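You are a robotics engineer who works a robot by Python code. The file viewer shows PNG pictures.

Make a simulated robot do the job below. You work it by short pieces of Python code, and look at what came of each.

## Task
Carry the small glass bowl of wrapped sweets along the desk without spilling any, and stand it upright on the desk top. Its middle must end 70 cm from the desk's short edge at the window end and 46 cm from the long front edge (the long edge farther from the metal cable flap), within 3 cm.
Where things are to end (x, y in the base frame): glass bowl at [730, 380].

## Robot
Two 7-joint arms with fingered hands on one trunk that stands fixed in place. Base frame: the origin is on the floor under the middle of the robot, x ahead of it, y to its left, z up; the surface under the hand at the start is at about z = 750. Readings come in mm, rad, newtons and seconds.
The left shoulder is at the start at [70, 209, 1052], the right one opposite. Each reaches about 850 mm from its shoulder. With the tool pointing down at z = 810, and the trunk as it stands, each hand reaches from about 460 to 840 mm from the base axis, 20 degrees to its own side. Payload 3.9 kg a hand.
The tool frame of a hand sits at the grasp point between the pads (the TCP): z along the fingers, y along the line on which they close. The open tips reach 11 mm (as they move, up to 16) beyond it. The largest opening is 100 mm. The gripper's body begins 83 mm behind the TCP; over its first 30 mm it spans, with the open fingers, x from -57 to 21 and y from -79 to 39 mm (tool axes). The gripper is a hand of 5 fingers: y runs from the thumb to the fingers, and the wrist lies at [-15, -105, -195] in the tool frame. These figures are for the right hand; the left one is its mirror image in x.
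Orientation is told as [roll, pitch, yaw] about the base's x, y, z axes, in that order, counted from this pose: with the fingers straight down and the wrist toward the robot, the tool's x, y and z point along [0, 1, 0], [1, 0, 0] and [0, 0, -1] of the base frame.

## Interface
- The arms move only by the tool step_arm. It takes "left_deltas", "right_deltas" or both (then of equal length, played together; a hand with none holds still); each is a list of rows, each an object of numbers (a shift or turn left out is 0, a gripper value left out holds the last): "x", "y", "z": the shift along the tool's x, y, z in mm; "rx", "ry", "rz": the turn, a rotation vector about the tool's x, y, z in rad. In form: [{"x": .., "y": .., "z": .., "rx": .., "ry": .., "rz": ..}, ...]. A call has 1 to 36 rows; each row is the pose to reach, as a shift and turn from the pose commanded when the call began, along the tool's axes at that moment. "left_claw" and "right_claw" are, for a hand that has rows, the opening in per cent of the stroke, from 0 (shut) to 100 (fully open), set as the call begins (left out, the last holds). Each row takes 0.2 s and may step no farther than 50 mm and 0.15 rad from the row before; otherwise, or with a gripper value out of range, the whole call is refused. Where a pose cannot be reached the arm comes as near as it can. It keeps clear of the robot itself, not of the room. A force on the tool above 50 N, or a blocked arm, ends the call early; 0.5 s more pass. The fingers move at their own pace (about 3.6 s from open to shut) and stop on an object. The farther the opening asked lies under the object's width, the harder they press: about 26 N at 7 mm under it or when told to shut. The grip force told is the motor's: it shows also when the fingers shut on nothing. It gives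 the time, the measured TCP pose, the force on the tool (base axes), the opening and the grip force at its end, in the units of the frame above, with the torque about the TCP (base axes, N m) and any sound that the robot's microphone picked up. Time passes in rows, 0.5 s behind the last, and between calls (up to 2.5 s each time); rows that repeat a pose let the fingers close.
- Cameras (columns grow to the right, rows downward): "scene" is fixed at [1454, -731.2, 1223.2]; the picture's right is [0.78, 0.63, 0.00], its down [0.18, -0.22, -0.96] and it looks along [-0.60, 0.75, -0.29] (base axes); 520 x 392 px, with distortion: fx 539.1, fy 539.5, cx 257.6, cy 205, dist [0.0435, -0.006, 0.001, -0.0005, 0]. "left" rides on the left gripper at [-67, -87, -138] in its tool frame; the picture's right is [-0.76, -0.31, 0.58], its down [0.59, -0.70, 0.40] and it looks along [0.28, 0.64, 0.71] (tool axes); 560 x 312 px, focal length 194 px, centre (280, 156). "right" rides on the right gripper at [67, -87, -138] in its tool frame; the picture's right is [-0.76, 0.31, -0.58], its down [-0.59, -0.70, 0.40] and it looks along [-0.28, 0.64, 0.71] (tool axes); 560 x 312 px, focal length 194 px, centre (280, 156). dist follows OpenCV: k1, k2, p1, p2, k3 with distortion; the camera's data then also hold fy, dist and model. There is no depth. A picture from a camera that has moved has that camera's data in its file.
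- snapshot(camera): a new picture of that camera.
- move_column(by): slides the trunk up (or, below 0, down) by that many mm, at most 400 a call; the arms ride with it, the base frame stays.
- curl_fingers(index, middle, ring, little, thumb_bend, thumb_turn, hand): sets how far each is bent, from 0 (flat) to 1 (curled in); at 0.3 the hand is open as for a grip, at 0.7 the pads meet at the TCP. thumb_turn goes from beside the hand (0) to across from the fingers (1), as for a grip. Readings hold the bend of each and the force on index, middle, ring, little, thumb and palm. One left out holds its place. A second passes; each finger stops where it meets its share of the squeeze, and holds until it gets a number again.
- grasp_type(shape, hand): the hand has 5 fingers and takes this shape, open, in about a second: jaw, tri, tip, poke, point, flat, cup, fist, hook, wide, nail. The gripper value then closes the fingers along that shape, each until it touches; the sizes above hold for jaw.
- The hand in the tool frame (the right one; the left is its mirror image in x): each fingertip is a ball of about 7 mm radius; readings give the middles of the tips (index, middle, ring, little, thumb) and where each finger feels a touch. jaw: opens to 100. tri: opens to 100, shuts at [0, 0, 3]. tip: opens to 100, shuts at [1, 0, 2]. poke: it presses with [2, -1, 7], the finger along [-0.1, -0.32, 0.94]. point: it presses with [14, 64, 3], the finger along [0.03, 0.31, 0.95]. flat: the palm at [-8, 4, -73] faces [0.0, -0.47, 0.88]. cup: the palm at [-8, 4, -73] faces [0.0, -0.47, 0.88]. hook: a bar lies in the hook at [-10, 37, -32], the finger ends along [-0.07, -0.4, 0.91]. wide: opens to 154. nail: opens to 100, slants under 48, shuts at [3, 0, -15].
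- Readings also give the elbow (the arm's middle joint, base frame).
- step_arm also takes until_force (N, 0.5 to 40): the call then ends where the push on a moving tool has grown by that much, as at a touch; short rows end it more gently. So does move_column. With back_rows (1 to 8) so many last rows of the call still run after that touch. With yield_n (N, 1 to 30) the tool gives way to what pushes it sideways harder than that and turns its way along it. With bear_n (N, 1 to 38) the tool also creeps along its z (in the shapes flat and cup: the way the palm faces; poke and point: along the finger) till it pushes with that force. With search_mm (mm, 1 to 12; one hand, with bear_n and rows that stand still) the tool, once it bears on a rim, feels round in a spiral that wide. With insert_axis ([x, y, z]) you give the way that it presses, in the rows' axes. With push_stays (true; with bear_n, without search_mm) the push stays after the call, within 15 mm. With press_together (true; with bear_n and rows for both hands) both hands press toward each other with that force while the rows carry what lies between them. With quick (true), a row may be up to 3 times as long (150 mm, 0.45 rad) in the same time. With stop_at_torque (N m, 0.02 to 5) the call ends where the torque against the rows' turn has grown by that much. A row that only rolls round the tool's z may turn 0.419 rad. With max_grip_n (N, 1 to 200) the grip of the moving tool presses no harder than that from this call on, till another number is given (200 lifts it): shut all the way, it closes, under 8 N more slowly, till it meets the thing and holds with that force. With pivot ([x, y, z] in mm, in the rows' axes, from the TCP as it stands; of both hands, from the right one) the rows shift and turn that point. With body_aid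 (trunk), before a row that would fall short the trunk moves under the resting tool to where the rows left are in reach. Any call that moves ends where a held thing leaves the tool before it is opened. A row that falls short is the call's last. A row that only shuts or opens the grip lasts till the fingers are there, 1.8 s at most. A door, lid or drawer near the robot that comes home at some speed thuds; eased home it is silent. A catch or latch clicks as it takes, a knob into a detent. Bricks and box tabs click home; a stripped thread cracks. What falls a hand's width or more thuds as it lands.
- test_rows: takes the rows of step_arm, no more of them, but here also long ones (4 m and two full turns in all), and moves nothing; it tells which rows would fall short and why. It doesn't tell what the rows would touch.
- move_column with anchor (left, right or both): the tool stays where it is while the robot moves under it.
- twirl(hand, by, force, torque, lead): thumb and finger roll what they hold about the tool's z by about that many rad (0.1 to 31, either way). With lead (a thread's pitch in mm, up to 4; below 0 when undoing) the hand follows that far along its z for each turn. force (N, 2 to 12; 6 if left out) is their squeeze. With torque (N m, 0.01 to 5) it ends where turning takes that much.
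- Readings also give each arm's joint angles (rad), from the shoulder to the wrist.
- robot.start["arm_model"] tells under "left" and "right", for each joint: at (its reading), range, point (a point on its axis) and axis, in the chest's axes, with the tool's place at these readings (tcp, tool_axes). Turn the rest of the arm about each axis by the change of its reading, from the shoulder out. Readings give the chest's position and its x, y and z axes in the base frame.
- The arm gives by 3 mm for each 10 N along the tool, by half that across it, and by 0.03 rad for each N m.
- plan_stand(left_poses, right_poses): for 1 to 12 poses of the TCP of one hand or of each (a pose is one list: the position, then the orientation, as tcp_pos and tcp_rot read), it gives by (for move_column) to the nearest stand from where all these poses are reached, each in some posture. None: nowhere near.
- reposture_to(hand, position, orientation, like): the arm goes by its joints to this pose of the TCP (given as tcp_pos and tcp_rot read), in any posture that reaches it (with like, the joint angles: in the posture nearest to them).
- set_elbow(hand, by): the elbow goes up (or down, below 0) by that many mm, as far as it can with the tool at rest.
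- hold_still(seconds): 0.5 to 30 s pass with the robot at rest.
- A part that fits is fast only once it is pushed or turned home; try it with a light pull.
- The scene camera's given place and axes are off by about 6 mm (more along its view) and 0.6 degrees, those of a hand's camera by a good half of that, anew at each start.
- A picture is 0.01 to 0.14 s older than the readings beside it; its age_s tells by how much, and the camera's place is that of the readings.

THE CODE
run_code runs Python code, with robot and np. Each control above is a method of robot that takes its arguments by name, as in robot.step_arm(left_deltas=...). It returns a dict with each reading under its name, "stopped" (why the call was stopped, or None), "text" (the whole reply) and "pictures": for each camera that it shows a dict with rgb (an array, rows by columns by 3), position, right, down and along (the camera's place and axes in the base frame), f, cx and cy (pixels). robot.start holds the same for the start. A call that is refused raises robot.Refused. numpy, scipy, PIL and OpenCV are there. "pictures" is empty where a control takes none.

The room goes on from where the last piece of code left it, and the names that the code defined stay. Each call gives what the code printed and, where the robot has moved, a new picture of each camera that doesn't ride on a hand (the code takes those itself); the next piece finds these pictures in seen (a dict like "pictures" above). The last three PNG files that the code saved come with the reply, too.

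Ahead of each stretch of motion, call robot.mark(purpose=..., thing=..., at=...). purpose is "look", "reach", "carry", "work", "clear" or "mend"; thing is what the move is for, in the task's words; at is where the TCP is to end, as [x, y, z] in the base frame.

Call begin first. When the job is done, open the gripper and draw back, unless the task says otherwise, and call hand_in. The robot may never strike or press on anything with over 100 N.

Request:
begin()

```text
The code runs in /workdir/runs/start0.
t: 0.0
left_tcp_pos: [424.2, 537.8, 1022.4]
left_tcp_rot: [0.001, 0.0, 0.001]
left_wrist_force: [0.3, -0.2, 0.5]
left_ft_torque: [-0.02, 0.02, 0.0]
left_finger_gap: 100.0
left_finger_force: 0.1
left_shape: jaw
left_bend: [0.3, 0.3, 0.3, 0.3, 0.3, 0.98]
left_finger forces: [0.0, 0.0, 0.0, 0.0, 0.0, 0.1]
left_fingertips: [[-4.9, 55.2, -0.1], [10.8, 57.3, 4.0], [28.2, 57.8, -0.2], [43.7, 54.4, -20.7], [0.2, -57.9, 3.2]]
left_joint angles: [2.667, 0.024, -1.164, 1.717, -2.377, 1.335, 1.216]
left_elbow: [210.9, 242.8, 1299.6]
right_tcp_pos: [416.3, 119.2, 974.7]
right_tcp_rot: [0.0, 0.0, 0.618]
right_wrist_force: [0.4, -0.4, 0.2]
right_ft_torque: [-0.01, -0.02, 0.0]
right_finger_gap: 100.0
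right_finger_force: 0.1
right_shape: jaw
right_bend: [0.3, 0.3, 0.3, 0.3, 0.3, 0.98]
right_finger forces: [0.0, 0.1, 0.1, 0.0, 0.0, 0.1]
right_fingertips: [[6.0, 54.8, 0.2], [-12.1, 56.5, 4.2], [-28.4, 56.7, -0.3], [-42.6, 53.6, -21.0], [-0.5, -58.4, 2.2]]
right_joint angles: [2.628, 0.22, 1.038, 2.004, 1.714, 0.777, -2.311]
right_elbow: [224.8, -245.8, 1297.8]
trunk travel left (down, up): [-693.0, 147.0]
chest position: [-0.0, 0.1, 1051.2]
chest axes: [[1.0, 0.0, 0.0], [0.0, 1.0, 0.0], [0.0, 0.0, 1.0]]
at 0 s; pictures: scene
```

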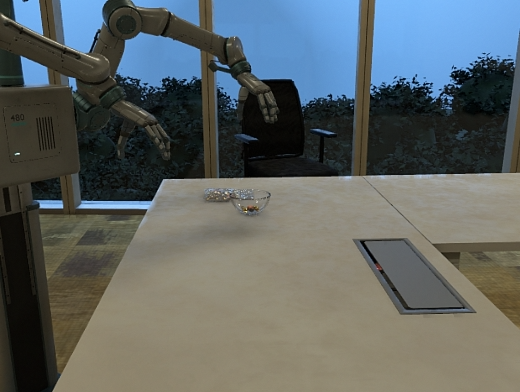

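```python
from PIL import Image
import cv2
print(robot.start.keys())
print(robot.start['arm_model'])
pics={}
for c in ['scene','left','right']:
    r=robot.snapshot(camera=c)
    p=r['pictures'][c]; pics[c]=p
    print(c,{k:v for k,v in p.items() if k!='rgb'})
im=Image.fromarray(pics['scene']['rgb'])
im.crop((180,160,310,240)).resize((1300,800),Image.BICUBIC).save('scene_crop.png')
for c in ['left','right']:
    Image.fromarray(pics[c]['rgb']).resize((1120,624),Image.BICUBIC).save(c+'.png')
```

```text
dict_keys(['stopped', 'text', 't', 'left_tcp_pos', 'left_tcp_rot', 'left_wrist_force', 'left_ft_torque', 'left_finger_gap', 'left_finger_force', 'left_shape', 'left_bend', 'left_finger forces', 'left_fingertips', 'left_joint angles', 'left_elbow', 'right_tcp_pos', 'right_tcp_rot', 'right_wrist_force', 'right_ft_torque', 'right_finger_gap', 'right_finger_force', 'right_shape', 'right_bend', 'right_finger forces', 'right_fingertips', 'right_joint angles', 'right_elbow', 'trunk travel left (down, up)', 'chest position', 'chest axes', 'pictures', 'arm_model'])
{'left': {'at': [2.66704, 0.02478, -1.16448, 1.71688, -2.37661, 1.33535, 1.21597], 'range': [[-1.15192, 2.96706], [-0.40143, 2.56563], [-2.56563, 2.56563], [0.03491, 2.51327], [-2.86234, 2.86234], [-2.86234, 2.86234], [-3.00197, 3.00197]], 'point': [[70.0, 139.5, 0.0], [70.0, 208.7, 0.0], [109.5, 210.9, 76.9], [211.7, 243.1, 250.3], [255.8, 345.3, 240.1], [317.9, 552.6, 165.0], [351.0, 552.6, 121.1]], 'axis': [[0.0, -1.0, 0.0], [-0.8895, 0.0, 0.4569], [-0.4567, -0.0247, -0.8893], [-0.8216, 0.3951, 0.411], [-0.271, -0.9049, 0.3281], [-0.9495, -0.3007, -0.0892], [-0.6018, 0.0001, 0.7986]], 'slides': [False, False, False, False, False, False, False], 'tcp': [423.1, 537.6, -30.0], 'tool_axes': [[0.0001, 1.0, 0.0], [1.0, -0.0001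, 0.0], [0.0, 0.0, -1.0]]}, 'right': {'at': [2.62899, 0.21921, 1.03847, 2.00434, 1.71444, 0.7765, -2.31151], 'range': [[-1.15192, 2.96706], [-0.40143, 2.56563], [-2.56563, 2.56563], [0.03491, 2.51327], [-2.86234, 2.86234], [-2.86234, 2.86234], [-3.00197, 3.00197]], 'point': [[70.0, -139.5, 0.0], [70.0, -208.8, 0.0], [111.4, -227.6, 73.5], [223.8, -246.5, 242.5], [273.9, -149.7, 217.5], [338.9, 46.0, 117.8], [365.9, 65.3, 73.9]], 'axis': [[0.0, -1.0, 0.0], [0.8714, 0.0, -0.4905], [0.4788, -0.2175, 0.8506], [-0.6967, 0.4954, 0.5188], [0.2837, 0.8546, -0.435], [-0.5091, 0.3552, -0.784], [0.4906, 0.3494, -0.7982]], 'slides': [False, False, False, False, False, False, False], 'tcp': [416.0, 119.4, -77.1], 'tool_axes': [[-0.5799, 0.8147, 0.0002], [0.8147, 0.5799, 0.0006], [0.0004, 0.0006, -1.0]]}}
scene {'position': array([1454. , -731.2, 1223.2]), 'right': array([0.7797, 0.6262, 0.    ]), 'down': array([ 0.1786, -0.2224, -0.9585]), 'along': array([-0.6002,  0.7473, -0.2852]), 'f': 539.1, 'cx': 257.6, 'cy': 205.0, 'fy': 539.5, 'dist': array([ 0.0435, -0.006 ,  0.001 , -0.0005,  0.    ]), 'model': 'radial', 'age_s': 0.113}
left {'position': array([ 338.5,  470.6, 1160.1]), 'right': array([-0.3056, -0.7574, -0.577 ]), 'down': array([-0.7037,  0.5878, -0.399 ]), 'along': array([ 0.6413,  0.2841, -0.7127]), 'f': 194.5, 'cx': 280.0, 'cy': 156.0, 'age_s': 0.027}
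right {'position': array([ 305.9,  123.1, 1112.5]), 'right': array([ 0.6875, -0.4397,  0.578 ]), 'down': array([-0.2308, -0.8868, -0.4003]), 'along': array([ 0.6886,  0.1418, -0.7111]), 'f': 194.5, 'cx': 280.0, 'cy': 156.0, 'age_s': 0.032}
at 0 s; pictures: scene_crop.png, left.png, right.png
```

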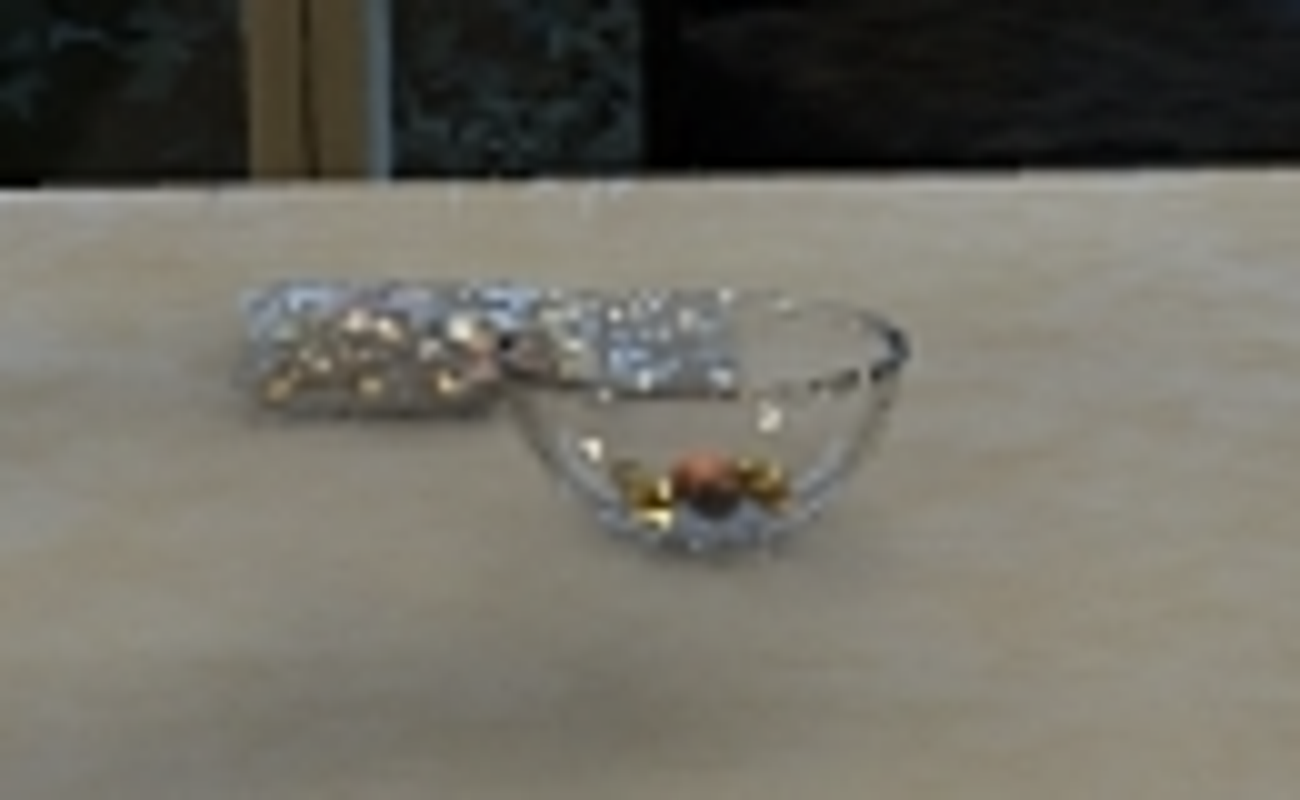

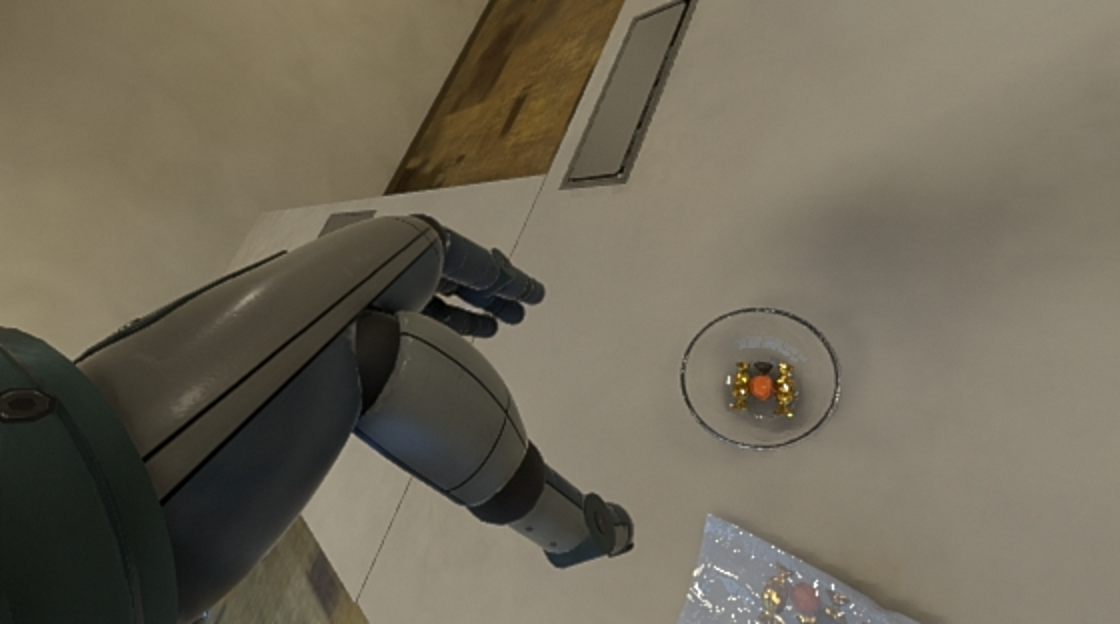

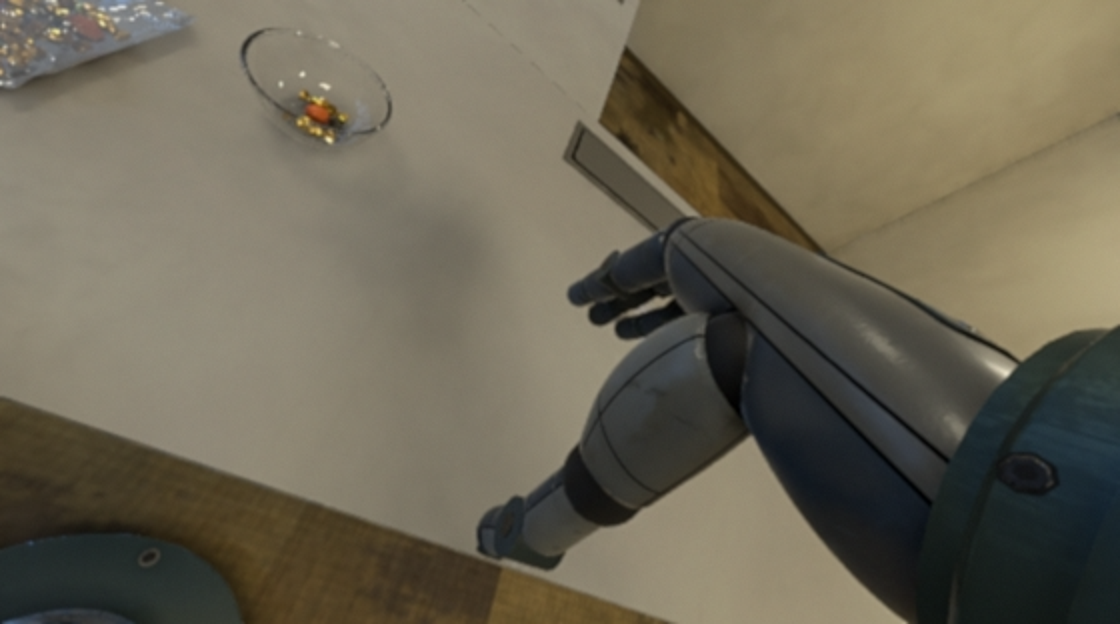

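```python
def ray(p,u,v):
    if 'dist' in p:
        K=np.array([[p['f'],0,p['cx']],[0,p['fy'],p['cy']],[0,0,1]])
        x,y=cv2.undistortPoints(np.array([[[u,v]]],float),K,p['dist'])[0,0]
    else:
        x,y=(u-p['cx'])/p['f'],(v-p['cy'])/p['f']
    d=p['along']+x*p['right']+y*p['down']
    return d/np.linalg.norm(d)
def onz(p,u,v,z=750):
    d=ray(p,u,v); return p['position']+d*(z-p['position'][2])/d[2]
def proj(p,P):
    P=np.atleast_2d(P)-p['position']
    X=np.stack([P@p['right'],P@p['down'],P@p['along']],1)
    if 'dist' in p:
        K=np.array([[p['f'],0,p['cx']],[0,p['fy'],p['cy']],[0,0,1]])
        return cv2.projectPoints(X,np.zeros(3),np.zeros(3),K,p['dist'])[0][:,0]
    return np.stack([p['cx']+p['f']*X[:,0]/X[:,2],p['cy']+p['f']*X[:,1]/X[:,2]],1)
def tri(obs):
    A=np.zeros((3,3));b=np.zeros(3)
    for p,u,v in obs:
        d=ray(p,u,v);M=np.eye(3)-np.outer(d,d);A+=M;b+=M@p['position']
    X=np.linalg.solve(A,b)
    return X,[proj(p,X)[0]-[u,v] for p,u,v in obs]
S,L,R=pics['scene'],pics['left'],pics['right']
print('red',tri([(S,250,206.6),(L,380.7,193.2),(R,159,56)]))
for n,(u,v) in dict(corner=(163,179),front=(53,391),far=(363,176),back=(520,336)).items(): print(n,onz(S,u,v))
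print('right front edge',onz(R,0,198),onz(R,320,311))
print('bag',onz(L,354,257),onz(L,340,311),onz(L,460,311),onz(R,95,10),onz(R,5,44))
def crop(p,box,s,name):
    Image.fromarray(p['rgb']).crop(box).resize(((box[2]-box[0])*s,(box[3]-box[1])*s),Image.BICUBIC).save(name)
crop(L,(330,140,430,240),10,'l.png');crop(R,(110,0,210,90),10,'r.png')
Image.fromarray(S['rgb']).resize((1560,1176),Image.BICUBIC).save('s.png')
```

```text
red (array([462.27518241, 472.75953524, 758.72205274]), [array([ 1.19712022, -1.49401921]), array([1.38918823, 2.28876019]), array([1.72093818, 2.68550329])])
corner [-21.55281341 552.13894444 750.        ]
front [ 810.4205962  -393.23662877  750.        ]
far [ 527.57543762 1053.58922709  750.        ]
back [1286.45790465  183.46615301  750.        ]
right front edge [227.8319307  252.85014241 750.        ] [ 562.909976   -137.59806435  750.        ]
bag [395.94795461 578.99727099 750.        ] [333.83065289 646.65661925 750.        ] [285.47486762 484.12214217 750.        ] [384.38289958 585.74079929 750.        ] [263.85163798 478.98525479 750.        ]
at 0 s; pictures: l.png, r.png, s.png
```

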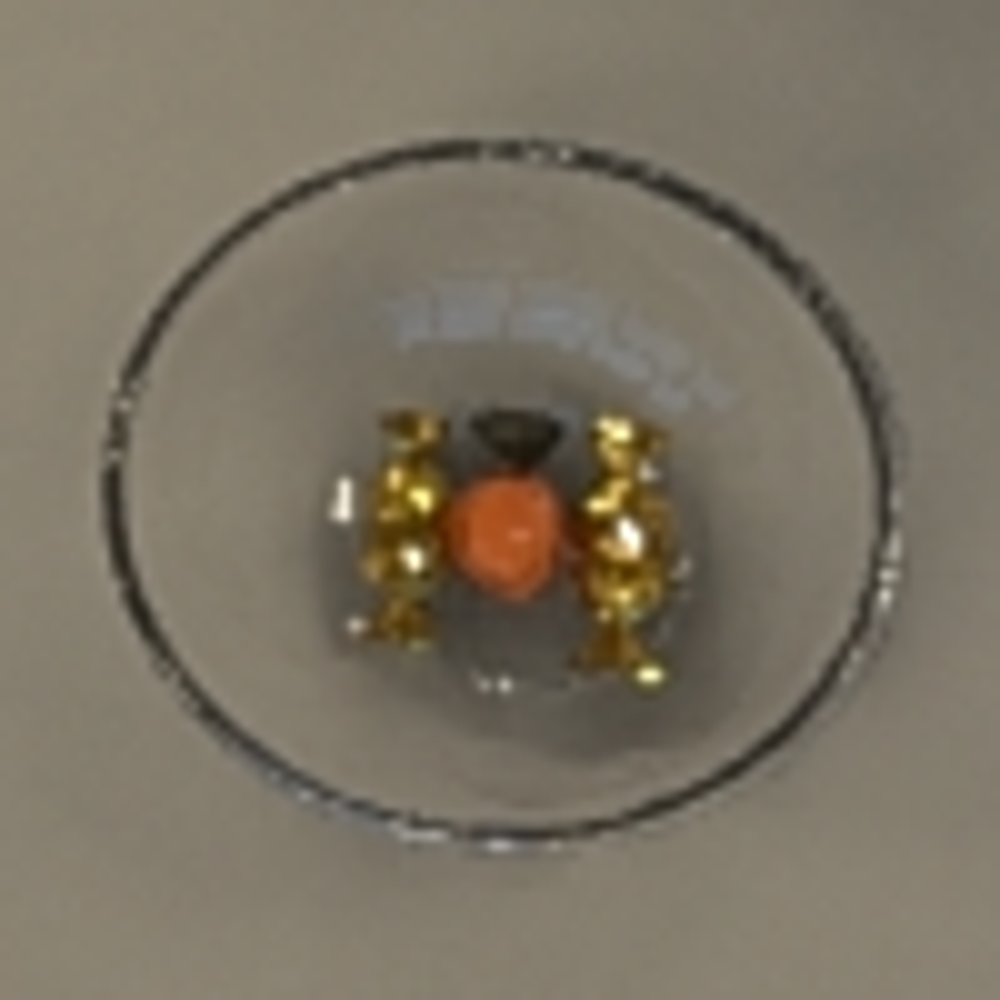

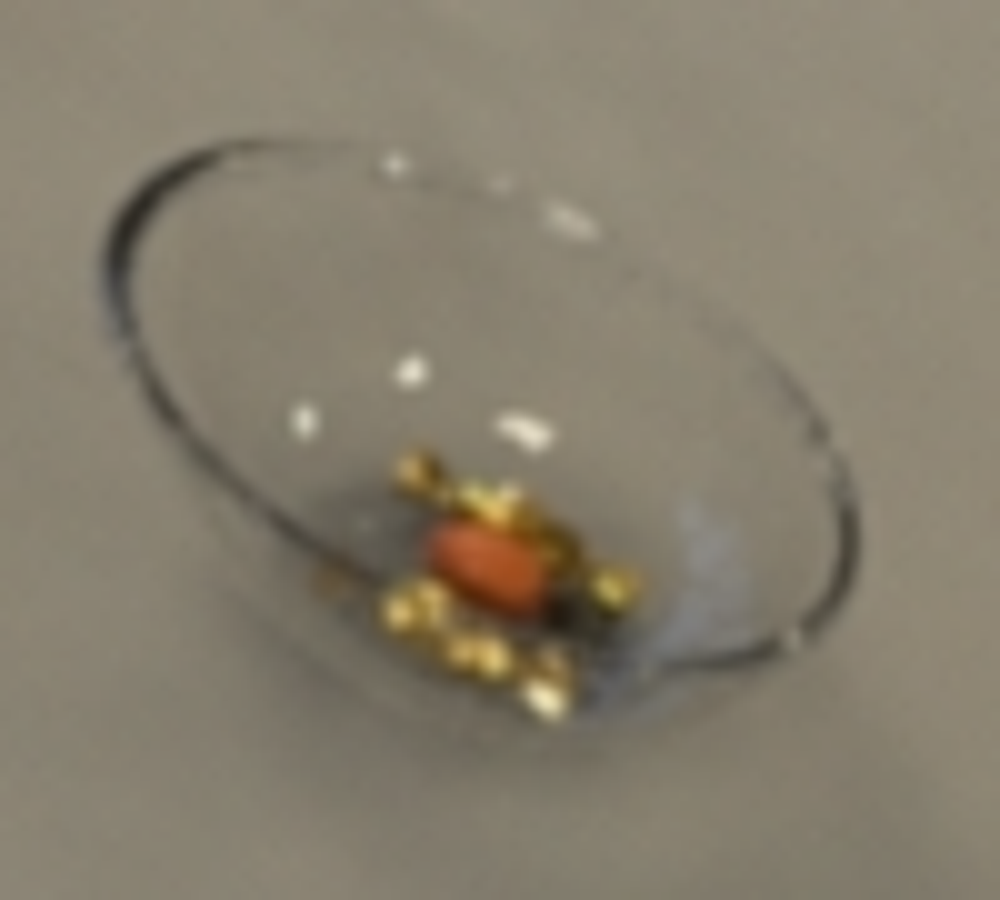

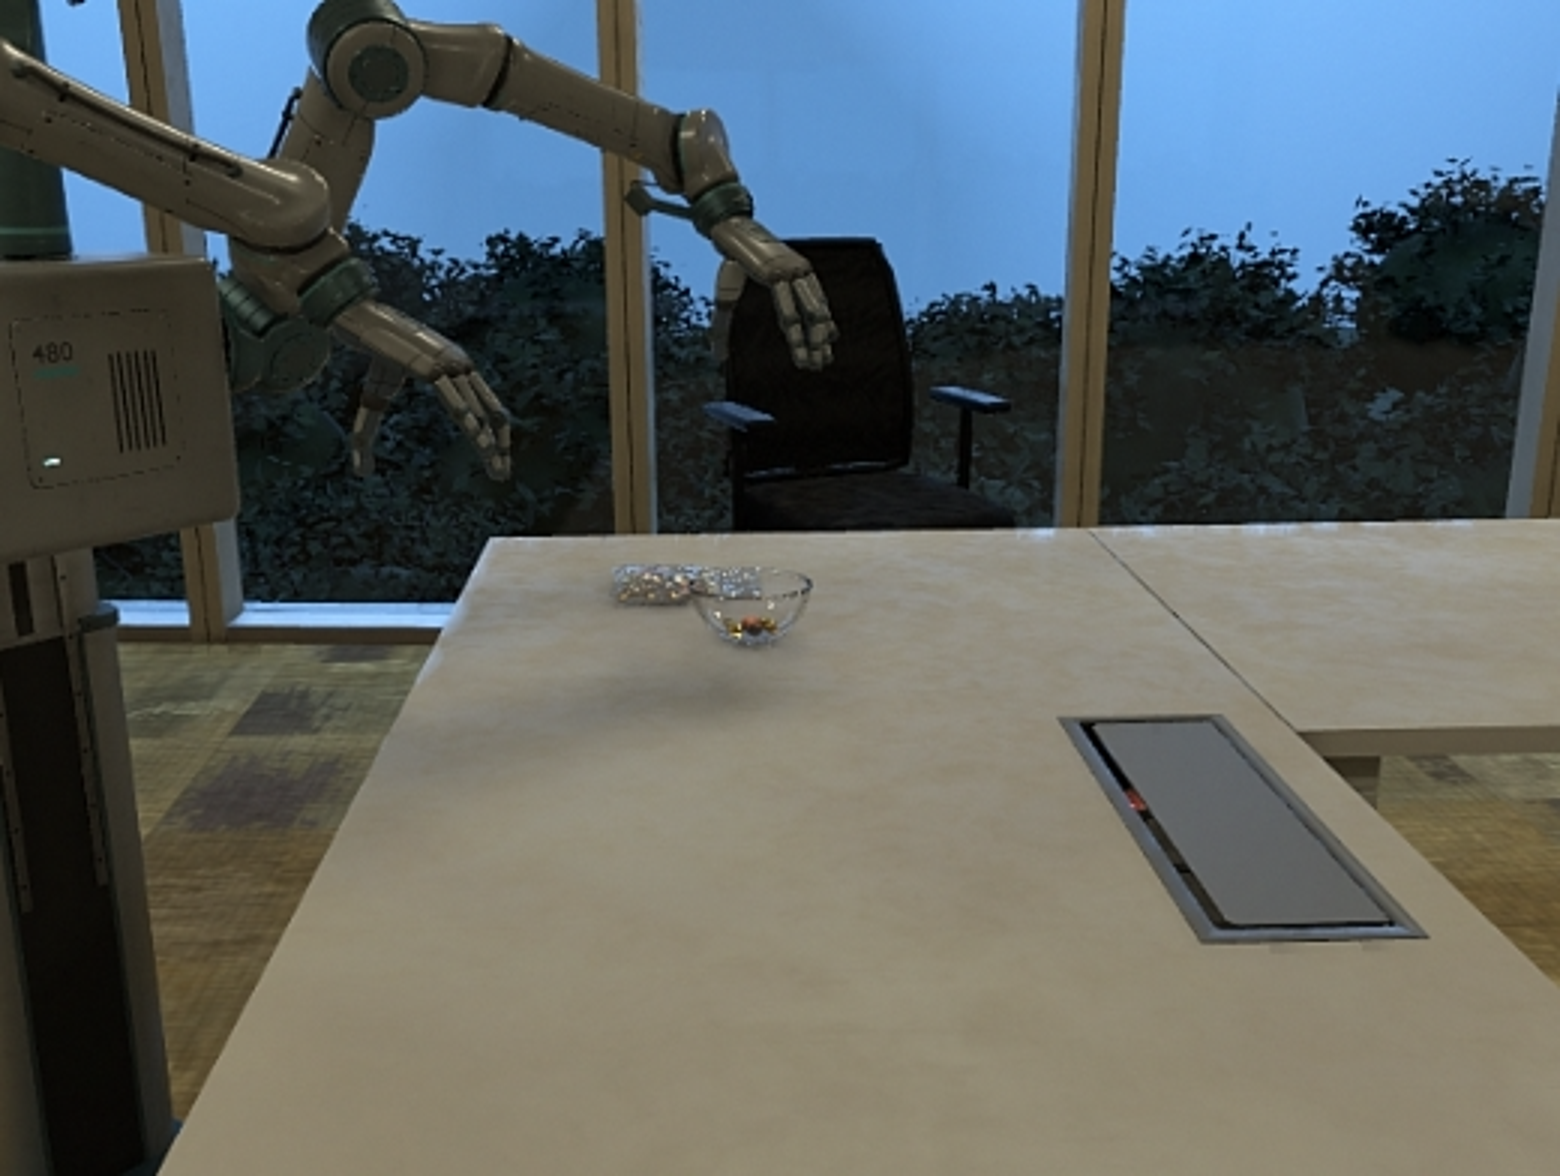

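```python
from scipy.optimize import least_squares
from scipy.spatial.transform import Rotation as Rot
Lp=np.array([(110,480),(135,375),(200,262),(300,185),(400,155),(500,148),(620,165),(720,212),(810,295),(865,400),(890,520),(875,620),(820,715),(740,780),(640,822),(520,838),(400,825),(300,785),(200,705),(135,590)])/10+[330,140]-0.5
Rp=np.array([(118,270),(145,200),(230,150),(300,145),(395,163),(570,222),(780,375),(830,460),(850,540),(830,605),(760,655),(680,665),(370,585),(280,525),(190,440),(135,350)])/10+[110,0]-0.5
Sp=np.array([(497,345),(540,378),(620,394),(700,395),(800,388),(860,378),(905,350),(870,318),(790,302),(725,296)])/10+[180,160]-0.5
for z in (795,800,805,810,815,820):
  o=[]
  for p,pts in((L,Lp),(R,Rp),(S,Sp)):
    P=np.array([onz(p,u,v,z) for u,v in pts])[:,:2]
    f=least_squares(lambda x:np.linalg.norm(P-x[:2],axis=1)-x[2],[460,470,55])
    o.append((f.x.round(1),np.std(f.fun).round(2)))
  print(z,o)
a,b=onz(L,150.5,257.5),onz(L,184,311)
print('short edge',a,b)
d=(b-a)[:2];d/=np.linalg.norm(d);print(d,np.cross(d,np.array([730,380])-a[:2]))
# flap corners
print(tri([(S,1058/3-.5,717/3-.5),(L,626/2-.5,183/2-.5),(R,562/2-.5,158/2-.5)]))
print(tri([(S,1222/3-.5,714/3-.5),(L,560/2-.5,189/2-.5),(R,581/2-.5,120/2-.5)]))
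print(tri([(S,1298/3-.5,732/3-.5),(L,546/2-.5,174/2-.5),(R,598/2-.5,121/2-.5)]))
print(tri([(S,1088/3-.5,529/3-.5),(L,357/2-.5,601/2-.5)]))
print(tri([(R,192/2-.5,19/2-.5),(L,708/2-.5,514/2-.5)]))
```

```text
795 [(array([470. , 472.2,  62.7]), np.float64(0.78)), (array([462.3, 483.6,  62. ]), np.float64(0.62)), (array([461.4, 466. ,  58.4]), np.float64(2.09))]
800 [(array([468.2, 472.1,  61.8]), np.float64(0.77)), (array([459.9, 477.9,  61. ]), np.float64(0.61)), (array([473. , 452. ,  57.7]), np.float64(2.07))]
805 [(array([466.4, 472.1,  61. ]), np.float64(0.76)), (array([457.4, 472.2,  60. ]), np.float64(0.6)), (array([484.6, 438. ,  57. ]), np.float64(2.04))]
810 [(array([464.6, 472.1,  60.1]), np.float64(0.75)), (array([454.9, 466.6,  59.1]), np.float64(0.6)), (array([496.1, 424.1,  56.3]), np.float64(2.02))]
815 [(array([462.8, 472.1,  59.3]), np.float64(0.74)), (array([452.5, 460.9,  58.1]), np.float64(0.59)), (array([507.7, 410.1,  55.6]), np.float64(1.99))]
820 [(array([461. , 472.1,  58.4]), np.float64(0.73)), (array([450. , 455.2,  57.1]), np.float64(0.58)), (array([519.3, 396.1,  55. ]), np.float64(1.97))]
short edge [ 703.36736707 1307.33074164  750.        ] [ 465.69961754 1089.89734196  750.        ]
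[-0.73781671 -0.67500111] 702.1771734514109
(array([826.62836678, 446.82299591, 749.1882132 ]), [array([ 1.80586749, -2.31540626]), array([1.8892515 , 2.17763148]), array([1.16249215, 0.66936029])])
(array([933.63818731, 538.16788862, 751.01791506]), [array([ 1.56754823, -2.45872286]), array([1.33995876, 1.36477409]), array([0.43202522, 0.76318093])])
(array([997.79638386, 546.33858827, 749.08816598]), [array([ 1.83374998, -3.13812637]), array([1.77738985, 2.112055  ]), array([0.96003063, 0.68177141])])
(array([ 497.78380892, 1115.09226307,  742.60193292]), [array([ 1.4520498 , -2.01441917]), array([3.24176625, 0.61561928])])
(array([389.72371925, 577.15680833, 759.3963849 ]), [array([4.11558999, 0.729938  ]), array([1.71428981, 3.50844258])])
at 0 s; pictures: none, as the robot has not moved
```

```python
R0=np.array([[0,1,0],[1,0,0],[0,0,-1.]]).T
def RM(rpy): return Rot.from_euler('xyz',rpy).as_matrix()@R0
def row(p0,Ra,p,Rb):
    d=Ra.T@(np.array(p,float)-p0); w=Rot.from_matrix(Ra.T@Rb).as_rotvec()
    return dict(zip(['x','y','z','rx','ry','rz'],map(float,[*d,*w])))
st=robot.start
p0=np.array(st['left_tcp_pos']);Ra=RM(st['left_tcp_rot'])
for yaw in (0,0.25):
    Rb=RM([0,0,yaw])
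    rows=[row(p0,Ra,p,Rb) for p in ([462,466,860],[462,466,785],[462,466,825],[600,420,825],[730,374,825],[730,374,785],[730,374,880],[680,374,930])]
    print(yaw,robot.test_rows(left_deltas=rows)['text'])
crop(S,(90,80,190,170),10,'s.png')
```

```text
0 every row is in reach
left fingertips at the last pose, as now bent (base frame): [[734.0, 367.0, 930.0], [736.0, 384.0, 926.0], [737.0, 401.0, 930.0], [733.0, 416.0, 950.0], [621.0, 374.0, 927.0]]
0.25 every row is in reach
left fingertips at the last pose, as now bent (base frame): [[733.0, 381.0, 930.0], [731.0, 398.0, 926.0], [728.0, 415.0, 929.0], [720.0, 429.0, 950.0], [622.0, 359.0, 927.0]]
at 0 s; pictures: scene, s.png
```

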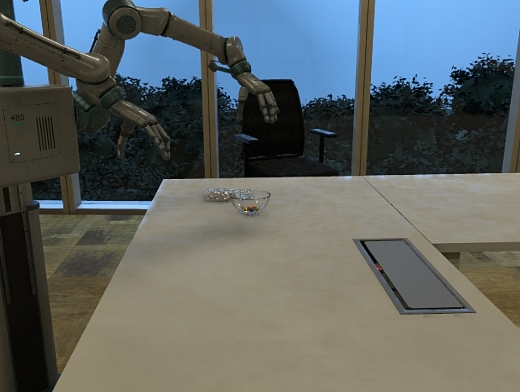

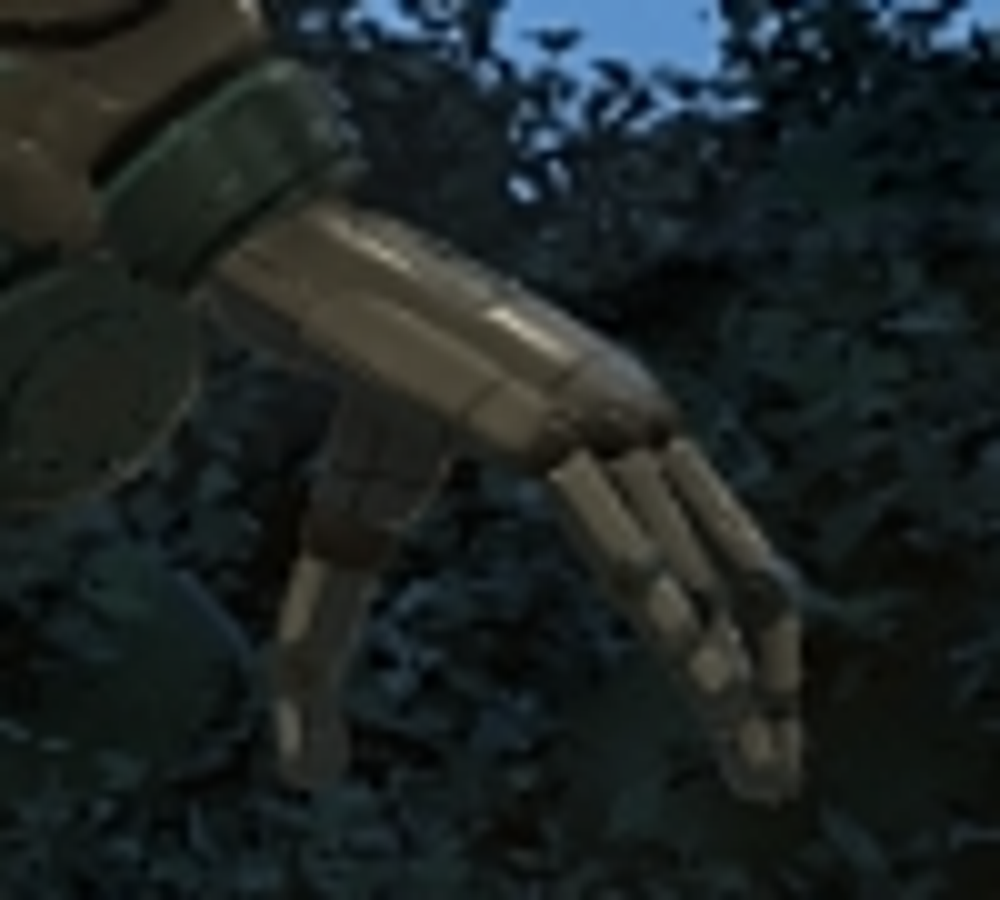

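```python
def show(r,keys=('tcp_pos','tcp_rot','wrist_force','ft_torque','finger_gap','finger_force','bend','finger forces','fingertips','elbow')):
    print('t',r['t'],'stopped',r['stopped'])
    print('\n'.join(l for l in r['text'].split('\n') if not l.startswith(('right_','chest axes','trunk'))))
def ease(n): 
    s=np.arange(1,n+1)/n; return s*s*(3-2*s)
cur=dict(p=p0.copy(),R=Ra.copy())
Rg=RM([0,0,0])
def go(pts,**kw):
    rows=[row(cur['p'],cur['R'],p,Rg) for p in pts]
    r=robot.step_arm(left_deltas=rows,**kw)
    if r['stopped']: cur['p']=np.array(r['left_tcp_pos'])
    else: cur['p']=np.array(pts[-1],float)
    cur['R']=Rg
    return r
def line(b,n):
    a=cur['p'];b=np.array(b,float);return [a+(b-a)*s for s in ease(n)]
robot.mark(purpose='reach',thing='small glass bowl of wrapped sweets',at=[462,466,786])
r=robot.grasp_type(shape='wide',hand='left')
r=go(line([462,466,832],9));show(r)
L2=robot.snapshot(camera='left')['pictures']['left']
Image.fromarray(L2['rgb']).resize((1680,936),Image.BICUBIC).save('l.png')
S2=robot.snapshot(camera='scene')['pictures']['scene']
crop(S2,(190,120,310,230),9,'s.png')
```

```text
t 3.1 stopped None
t: 3.1
left_tcp_pos: [460.8, 465.2, 830.0]
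left_tcp_rot: [0.001, 0.0, 0.001]
left_wrist_force: [0.1, 0.6, 0.7]
left_ft_torque: [-0.02, 0.02, -0.02]
left_finger_gap: 153.7
left_finger_force: 0.0
left_shape: wide
left_bend: [0.1, 0.13, 0.1, 0.0, 0.0, 1.0]
left_finger forces: [0.1, 0.1, 0.0, 0.0, 0.1, 0.0]
left_fingertips: [[-6.4, 83.0, -19.5], [11.2, 83.9, -15.4], [28.4, 85.6, -18.3], [46.7, 75.8, -42.3], [-0.3, -85.1, -14.8]]
left_joint angles: [2.395, 0.028, -0.867, 1.976, -1.717, 0.993, 0.895]
left_elbow: [281.9, 238.9, 1253.6]
left joints allow a turn about the tool's z of: [1.745, -0.873]
chest position: [-0.0, 0.2, 1051.5]
at 3 s; pictures: scene, l.png, s.png
```

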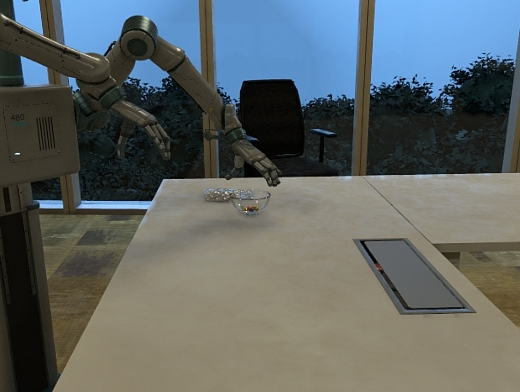

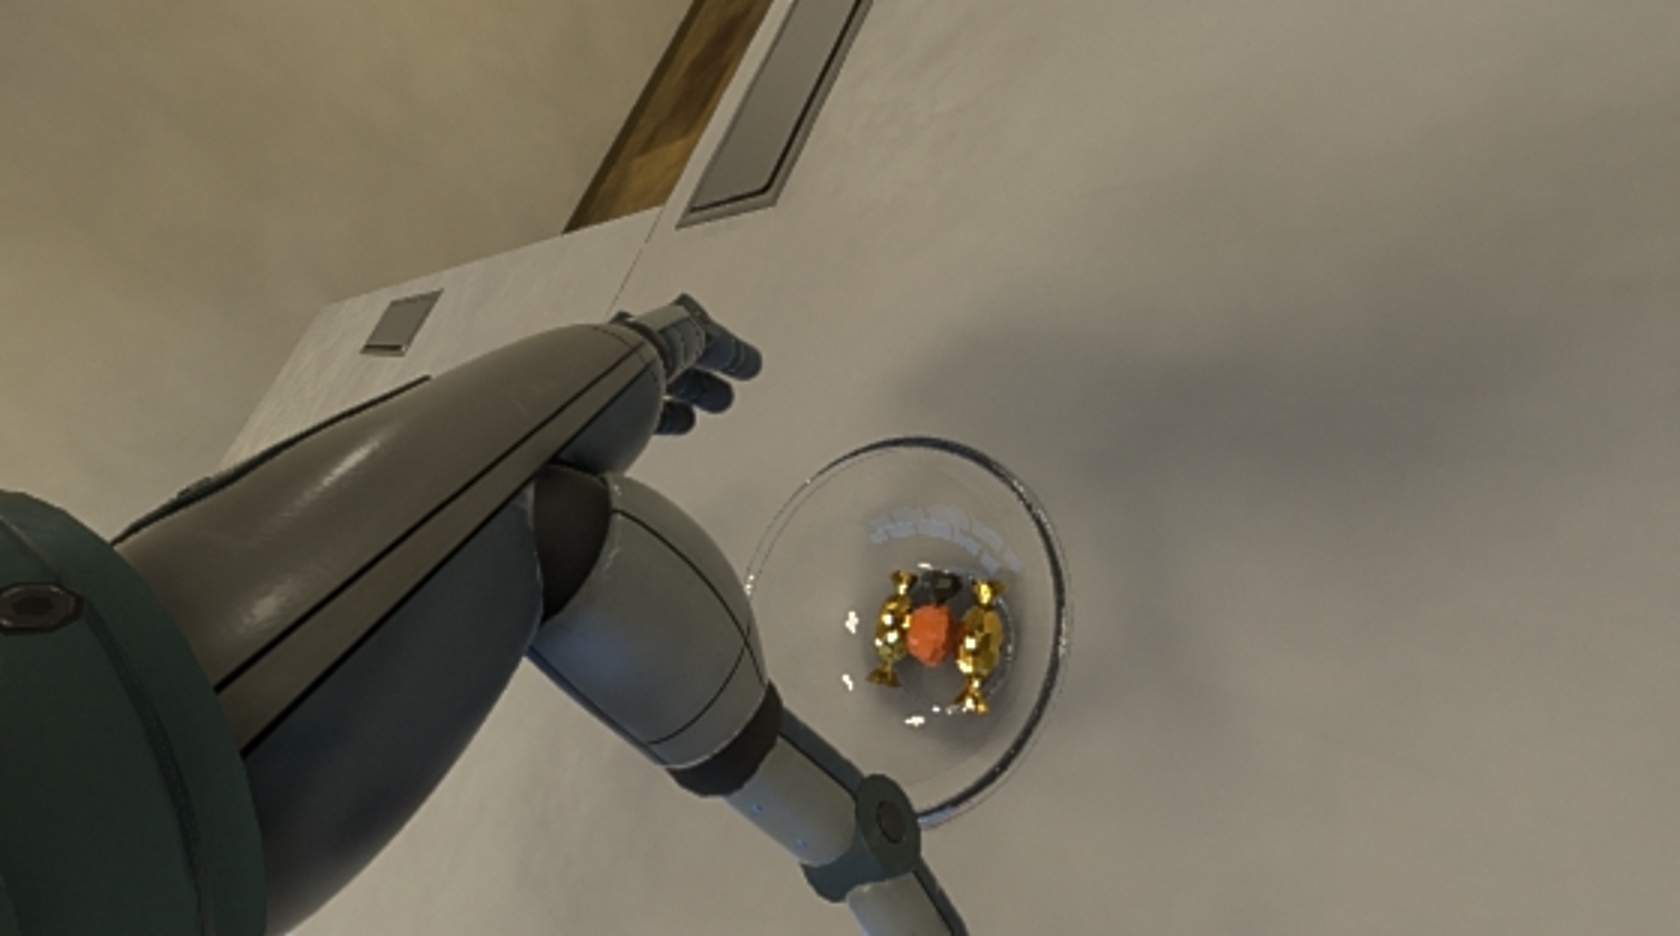

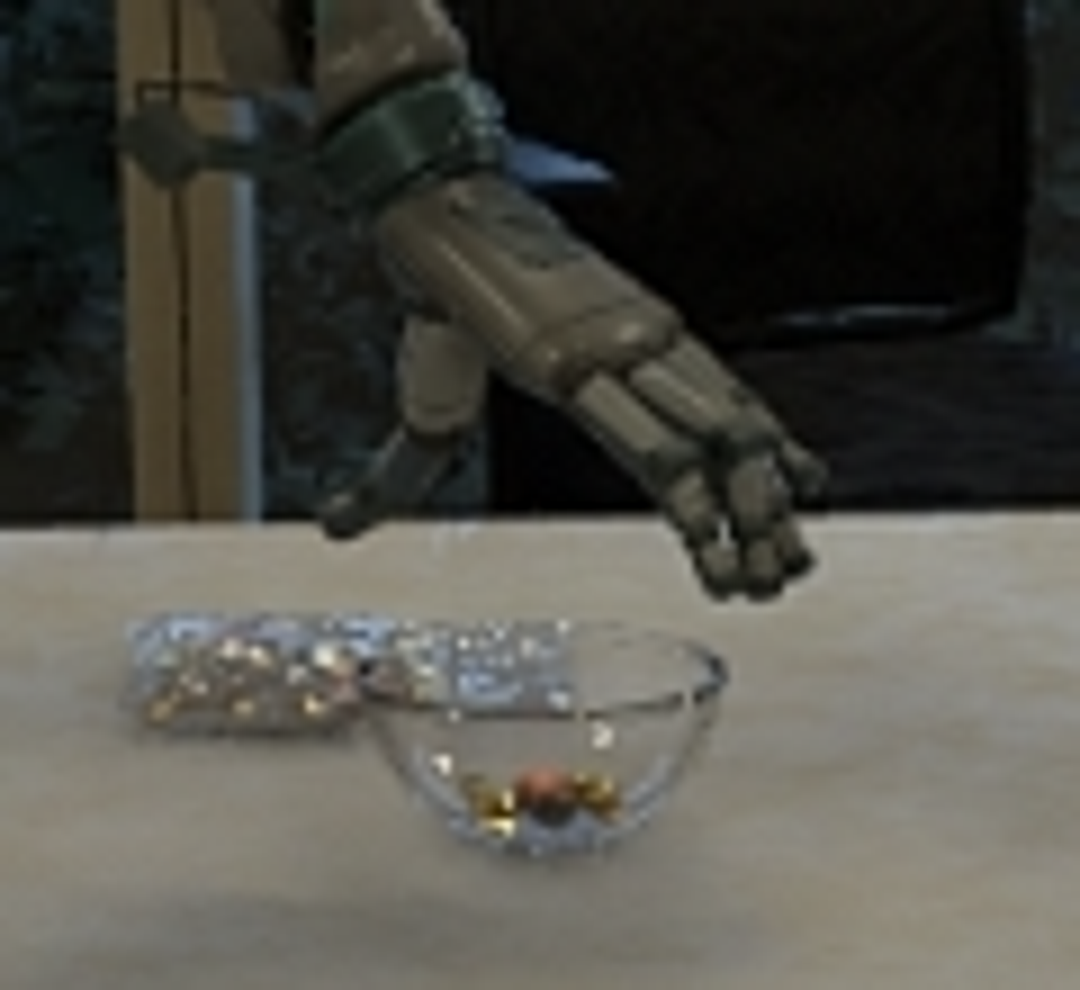

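```python
L2p=np.array([(748,585),(772,528),(808,482),(860,451),(915,440),(970,454),(1020,489),(1052,545),(1065,610),(1056,675),(1030,735),(990,782),(935,818)])/3-0.5
for z in (795,800,803,806,809,812,815):
  o=[]
  for p,pts in((L,Lp),(L2,L2p),(R,Rp)):
    P=np.array([onz(p,u,v,z) for u,v in pts])[:,:2]
    f=least_squares(lambda x:np.linalg.norm(P-x[:2],axis=1)-x[2],[460,470,55])
    o.append((f.x.round(1).tolist(),float(np.std(f.fun).round(2))))
  print(z,o)
print('red',tri([(L,380.2,193.2),(L2,930/3-.5,635/3-.5)]))
print('flap',tri([(L,626/2-.5,183/2-.5),(L2,777/3-.5,206/3-.5)]),tri([(L,560/2-.5,189/2-.5),(L2,676/3-.5,229/3-.5)]))
def tipsW(r): return np.array(r['left_tcp_pos'])+np.array(r['left_fingertips'])@RM(r['left_tcp_rot']).T
T=tipsW(r);print(T)
print((proj(L2,T)+.5)*3); print((proj(S2,T)+.5-[190,120])*9)
print((proj(L,tipsW(st))+.5)*2)
im=cv2.resize(L2['rgb'],None,fx=6,fy=6,interpolation=cv2.INTER_CUBIC)
for t in T:
    q=(proj(L2,t)[0]+.5)*6; rad=7*194.5*6/((t-L2['position'])@L2['along'])
    cv2.circle(im,tuple(map(int,q)),int(rad),(255,0,0),1)
Image.fromarray(im[500:1872,1100:2300]).save('l.png')
```

```text
795 [([470.0, 472.2, 62.7], 0.78), ([470.7, 478.7, 66.2], 0.63), ([462.3, 483.6, 62.0], 0.62)]
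800 [([468.2, 472.1, 61.8], 0.77), ([468.0, 476.4, 64.3], 0.61), ([459.9, 477.9, 61.0], 0.61)]
803 [([467.1, 472.1, 61.3], 0.77), ([466.3, 475.1, 63.2], 0.6), ([458.4, 474.5, 60.4], 0.61)]
806 [([466.1, 472.1, 60.8], 0.76), ([464.7, 473.7, 62.0], 0.59), ([456.9, 471.1, 59.8], 0.6)]
809 [([465.0, 472.1, 60.3], 0.75), ([463.1, 472.3, 60.9], 0.58), ([455.4, 467.7, 59.3], 0.6)]
812 [([463.9, 472.1, 59.8], 0.75), ([461.4, 471.0, 59.7], 0.57), ([454.0, 464.3, 58.7], 0.59)]
815 [([462.8, 472.1, 59.3], 0.74), ([459.8, 469.6, 58.6], 0.56), ([452.5, 460.9, 58.1], 0.59)]
red (array([464.06166479, 473.13836338, 766.85772047]), [array([0.1989427 , 0.48215574]), array([-0.21743929, -0.78481968])])
flap (array([842.40272835, 446.63208776, 747.6996554 ]), [array([ 0.04587779, -0.06170313]), array([-0.01233508,  0.12492611])]) (array([937.5858059 , 539.23333294, 755.97904249]), [array([-0.03023967,  0.1416506 ]), array([ 0.06609844, -0.14538753])])
[[543.806378   458.8635064  849.49359025]
 [544.68877346 476.4684888  845.4111923 ]
 [546.37157552 493.6672716  848.32839085]
 [536.55330443 511.93345332 872.34667884]
 [375.70035735 464.80010032 844.7996926 ]]
[[763.5130486  370.38681011]
 [736.3823121  404.7000941 ]
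 [698.13054883 426.30518425]
 [614.54122264 445.57623333]
 [961.61483348 950.88211778]]
[[724.7040038  552.16922763]
 [760.23425607 554.57972692]
 [796.61019535 536.5040325 ]
 [806.75914683 449.7292269 ]
 [342.65606547 487.13551336]]
[[540.45018938 298.66251056]
 [522.85925561 316.25335327]
 [495.02120119 330.91789338]
 [448.23044122 338.30393747]
 [622.71731835 528.88335096]]
at 3 s; pictures: l.png
```

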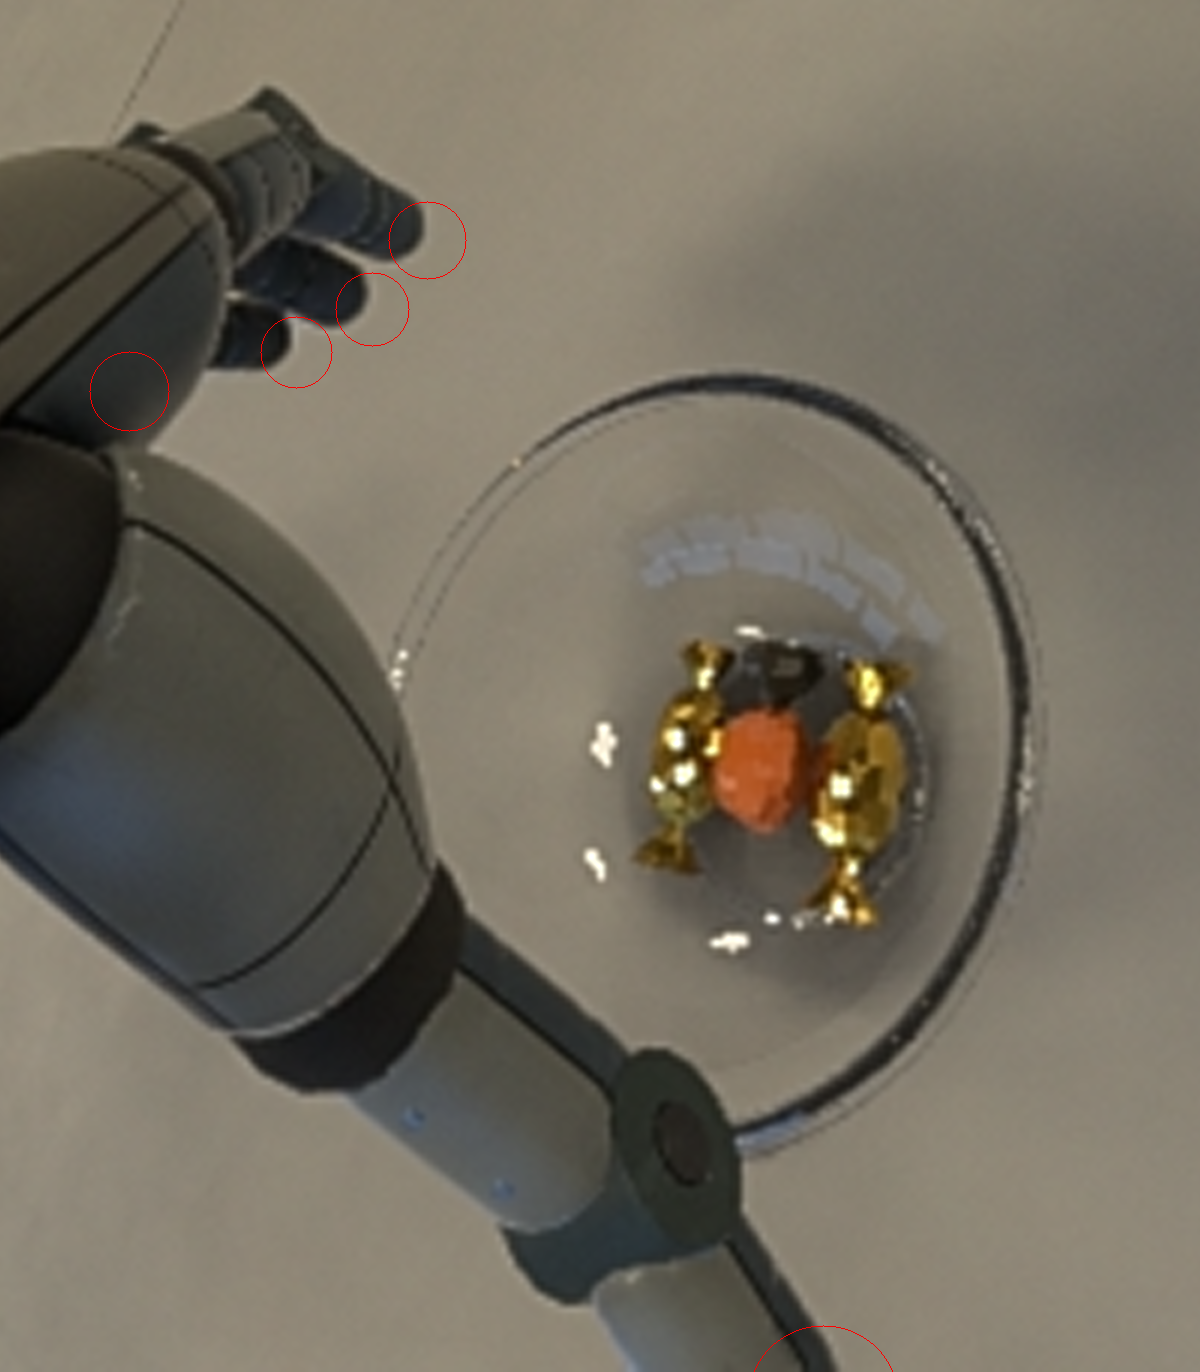

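```python
def adj(p,x):
    q=dict(p);M=np.stack([p['right'],p['down'],p['along']],1)
    q['position']=p['position']+M@x[:3];M2=M@Rot.from_rotvec(x[3:6]).as_matrix()
    q['right'],q['down'],q['along']=M2.T;return q
T0=tipsW(st);T2=T.copy()
TR=np.array(st['right_tcp_pos'])+np.array(st['right_fingertips'])@RM(st['right_tcp_rot']).T
def res(x):
    s,l,l2,rr=adj(S,x[0:6]),adj(L,x[6:12]),adj(L2,x[6:12]),adj(R,x[12:18])
    c=x[18:22];zt=x[22];o=[]
    o+=list(x[0:3]/[5,5,9])+list(x[3:6]/.008)+list(x[6:9]/3)+list(x[9:12]/.005)+list(x[12:15]/3)+list(x[15:18]/.005)+[(zt-750)/3]
    for p,pts,sg in((l,Lp,1.5),(l2,L2p,1.),(rr,Rp,1.8),(s,Sp,5)):
        P=np.array([onz(p,u,v,c[2]) for u,v in pts])[:,:2];o+=list((np.linalg.norm(P-c[:2],axis=1)-c[3])/sg)
    def ob(p,P,uv,sg): o.extend(((proj(p,P)-uv)/sg).ravel())
    F1=[*x[23:25],zt+1];F2=[*x[25:27],zt+1];F3=[*x[27:29],zt];red=x[29:32]
    for p,sc,uv in((s,3,[(1058,717),(1222,714),(1298,732)]),(l,2,[(626,183),(560,189),(546,174)]),(rr,2,[(562,158),(581,120),(598,121)]),(l2,3,[(777,206),(676,229),(663,206)])):
        ob(p,np.array([F1,F2,F3]),np.array(uv)/sc-.5,.7)
    for p,uv in((s,(250,206.9)),(l,(380.2,193.2)),(rr,(158.5,56)),(l2,(309.5,211.2))): ob(p,red,uv,1)
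    ob(s,T2,np.array([(718,580),(762,582),(795,558),(808,475),(340,517)])/9+[190,120]-.5,.8)
    ob(l2,T2[:3],(np.array([(387,222),(332,290),(256,334)])+[1100,500])/6-.5,1.5)
    ob(l,T0[:3],np.array([(533,292),(512,312),(486,326)])/2-.5,1.5)
    ob(rr,TR[:3],np.array([(580,294),(600,314),(626,329)])/2-.5,1.5)
    return np.array(o)
x0=np.r_[np.zeros(18),463,472,809,60,750,830,447,935,538,998,546,463,473,765]
f=least_squares(res,x0,x_scale='jac');X=f.x
np.set_printoptions(suppress=True,precision=3)
print(X[:18].reshape(3,6));print('rim',X[18:22],'table',X[22],X[23:]);print(f.cost,f.fun[-28:])
print(np.sqrt(np.diag(np.linalg.inv(f.jac.T@f.jac)))[18:23])
```

```text
[[-0.314  0.849  0.308  0.006  0.     0.004]
 [ 4.327  2.343  1.764 -0.004  0.006  0.003]
 [ 0.514  0.597  1.722 -0.004  0.001  0.003]]
rim [459.945 469.905 803.972  60.174] table 748.4648771257696 [822.299 443.54  930.122 535.741 994.377 542.772 459.352 470.853 763.247]
17.015799887226425 [ 0.681 -0.024 -0.495  0.014 -0.04   0.818 -0.494  0.298  0.078 -0.043
  0.692 -0.103  0.846  0.122  0.759  0.128 -1.152  0.164  0.061 -0.509
 -0.6   -0.203 -0.47  -0.089 -0.18   0.169  0.067 -0.265]
[1.088 0.96  0.977 0.316 1.379]
at 3 s; pictures: none, as the robot has not moved
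```

```python
robot.mark(purpose='reach',thing='small glass bowl of wrapped sweets',at=[460,465,792])
r=go(line([461,465.5,793],5))
print(r['left_wrist_force'],r['stopped'])
if not r['stopped'] and np.linalg.norm(r['left_wrist_force'])<3:
    r=go([cur['p']]*2,left_claw=68,max_grip_n=12)
show(r)
def look():
    l=robot.snapshot(camera='left')['pictures']['left']
    Image.fromarray(l['rgb']).resize((1680,936),Image.BICUBIC).save('l.png')
    s=robot.snapshot(camera='scene')['pictures']['scene']
    u,v=proj(s,cur['p'])[0].astype(int)
    crop(s,(u-60,v-60,u+60,v+50),9,'s.png');return l,s
L3,S3=look()
```

```text
[0.1, 0.3, -0.3] None
t 5.9 stopped None
t: 5.9
left_tcp_pos: [459.6, 466.1, 793.9]
left_tcp_rot: [-0.001, -0.004, -0.001]
left_wrist_force: [1.5, -0.3, 2.1]
left_mean force: [0.41, 0.01, 1.64]
left_ft_torque: [-0.01, -0.15, 0.01]
left_finger_gap: 116.7
left_finger_force: 10.3
left_shape: wide
left_bend: [0.25, 0.26, 0.26, 0.28, 0.0, 1.0]
left_finger forces: [5.3, 1.5, 1.8, 0.0, 6.4, 0.0]
left_fingertips: [[-6.5, 64.9, -5.1], [10.9, 64.6, -0.5], [28.5, 64.4, -3.2], [42.9, 56.6, -23.1], [-0.7, -67.3, -1.8]]
left_touch: [[-6.3, 58.2, -10.9], [9.5, 59.9, -11.6], [26.2, 55.9, -11.9], -, [1.7, -62.1, -13.5]]
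left_joint angles: [2.325, 0.089, -0.815, 1.963, -1.599, 0.969, 0.784]
left_elbow: [292.3, 255.6, 1235.1]
left joints allow a turn about the tool's z of: [1.92, -2.967]
chest position: [-0.1, -0.1, 1051.6]
at 6 s; pictures: scene, l.png, s.png
```

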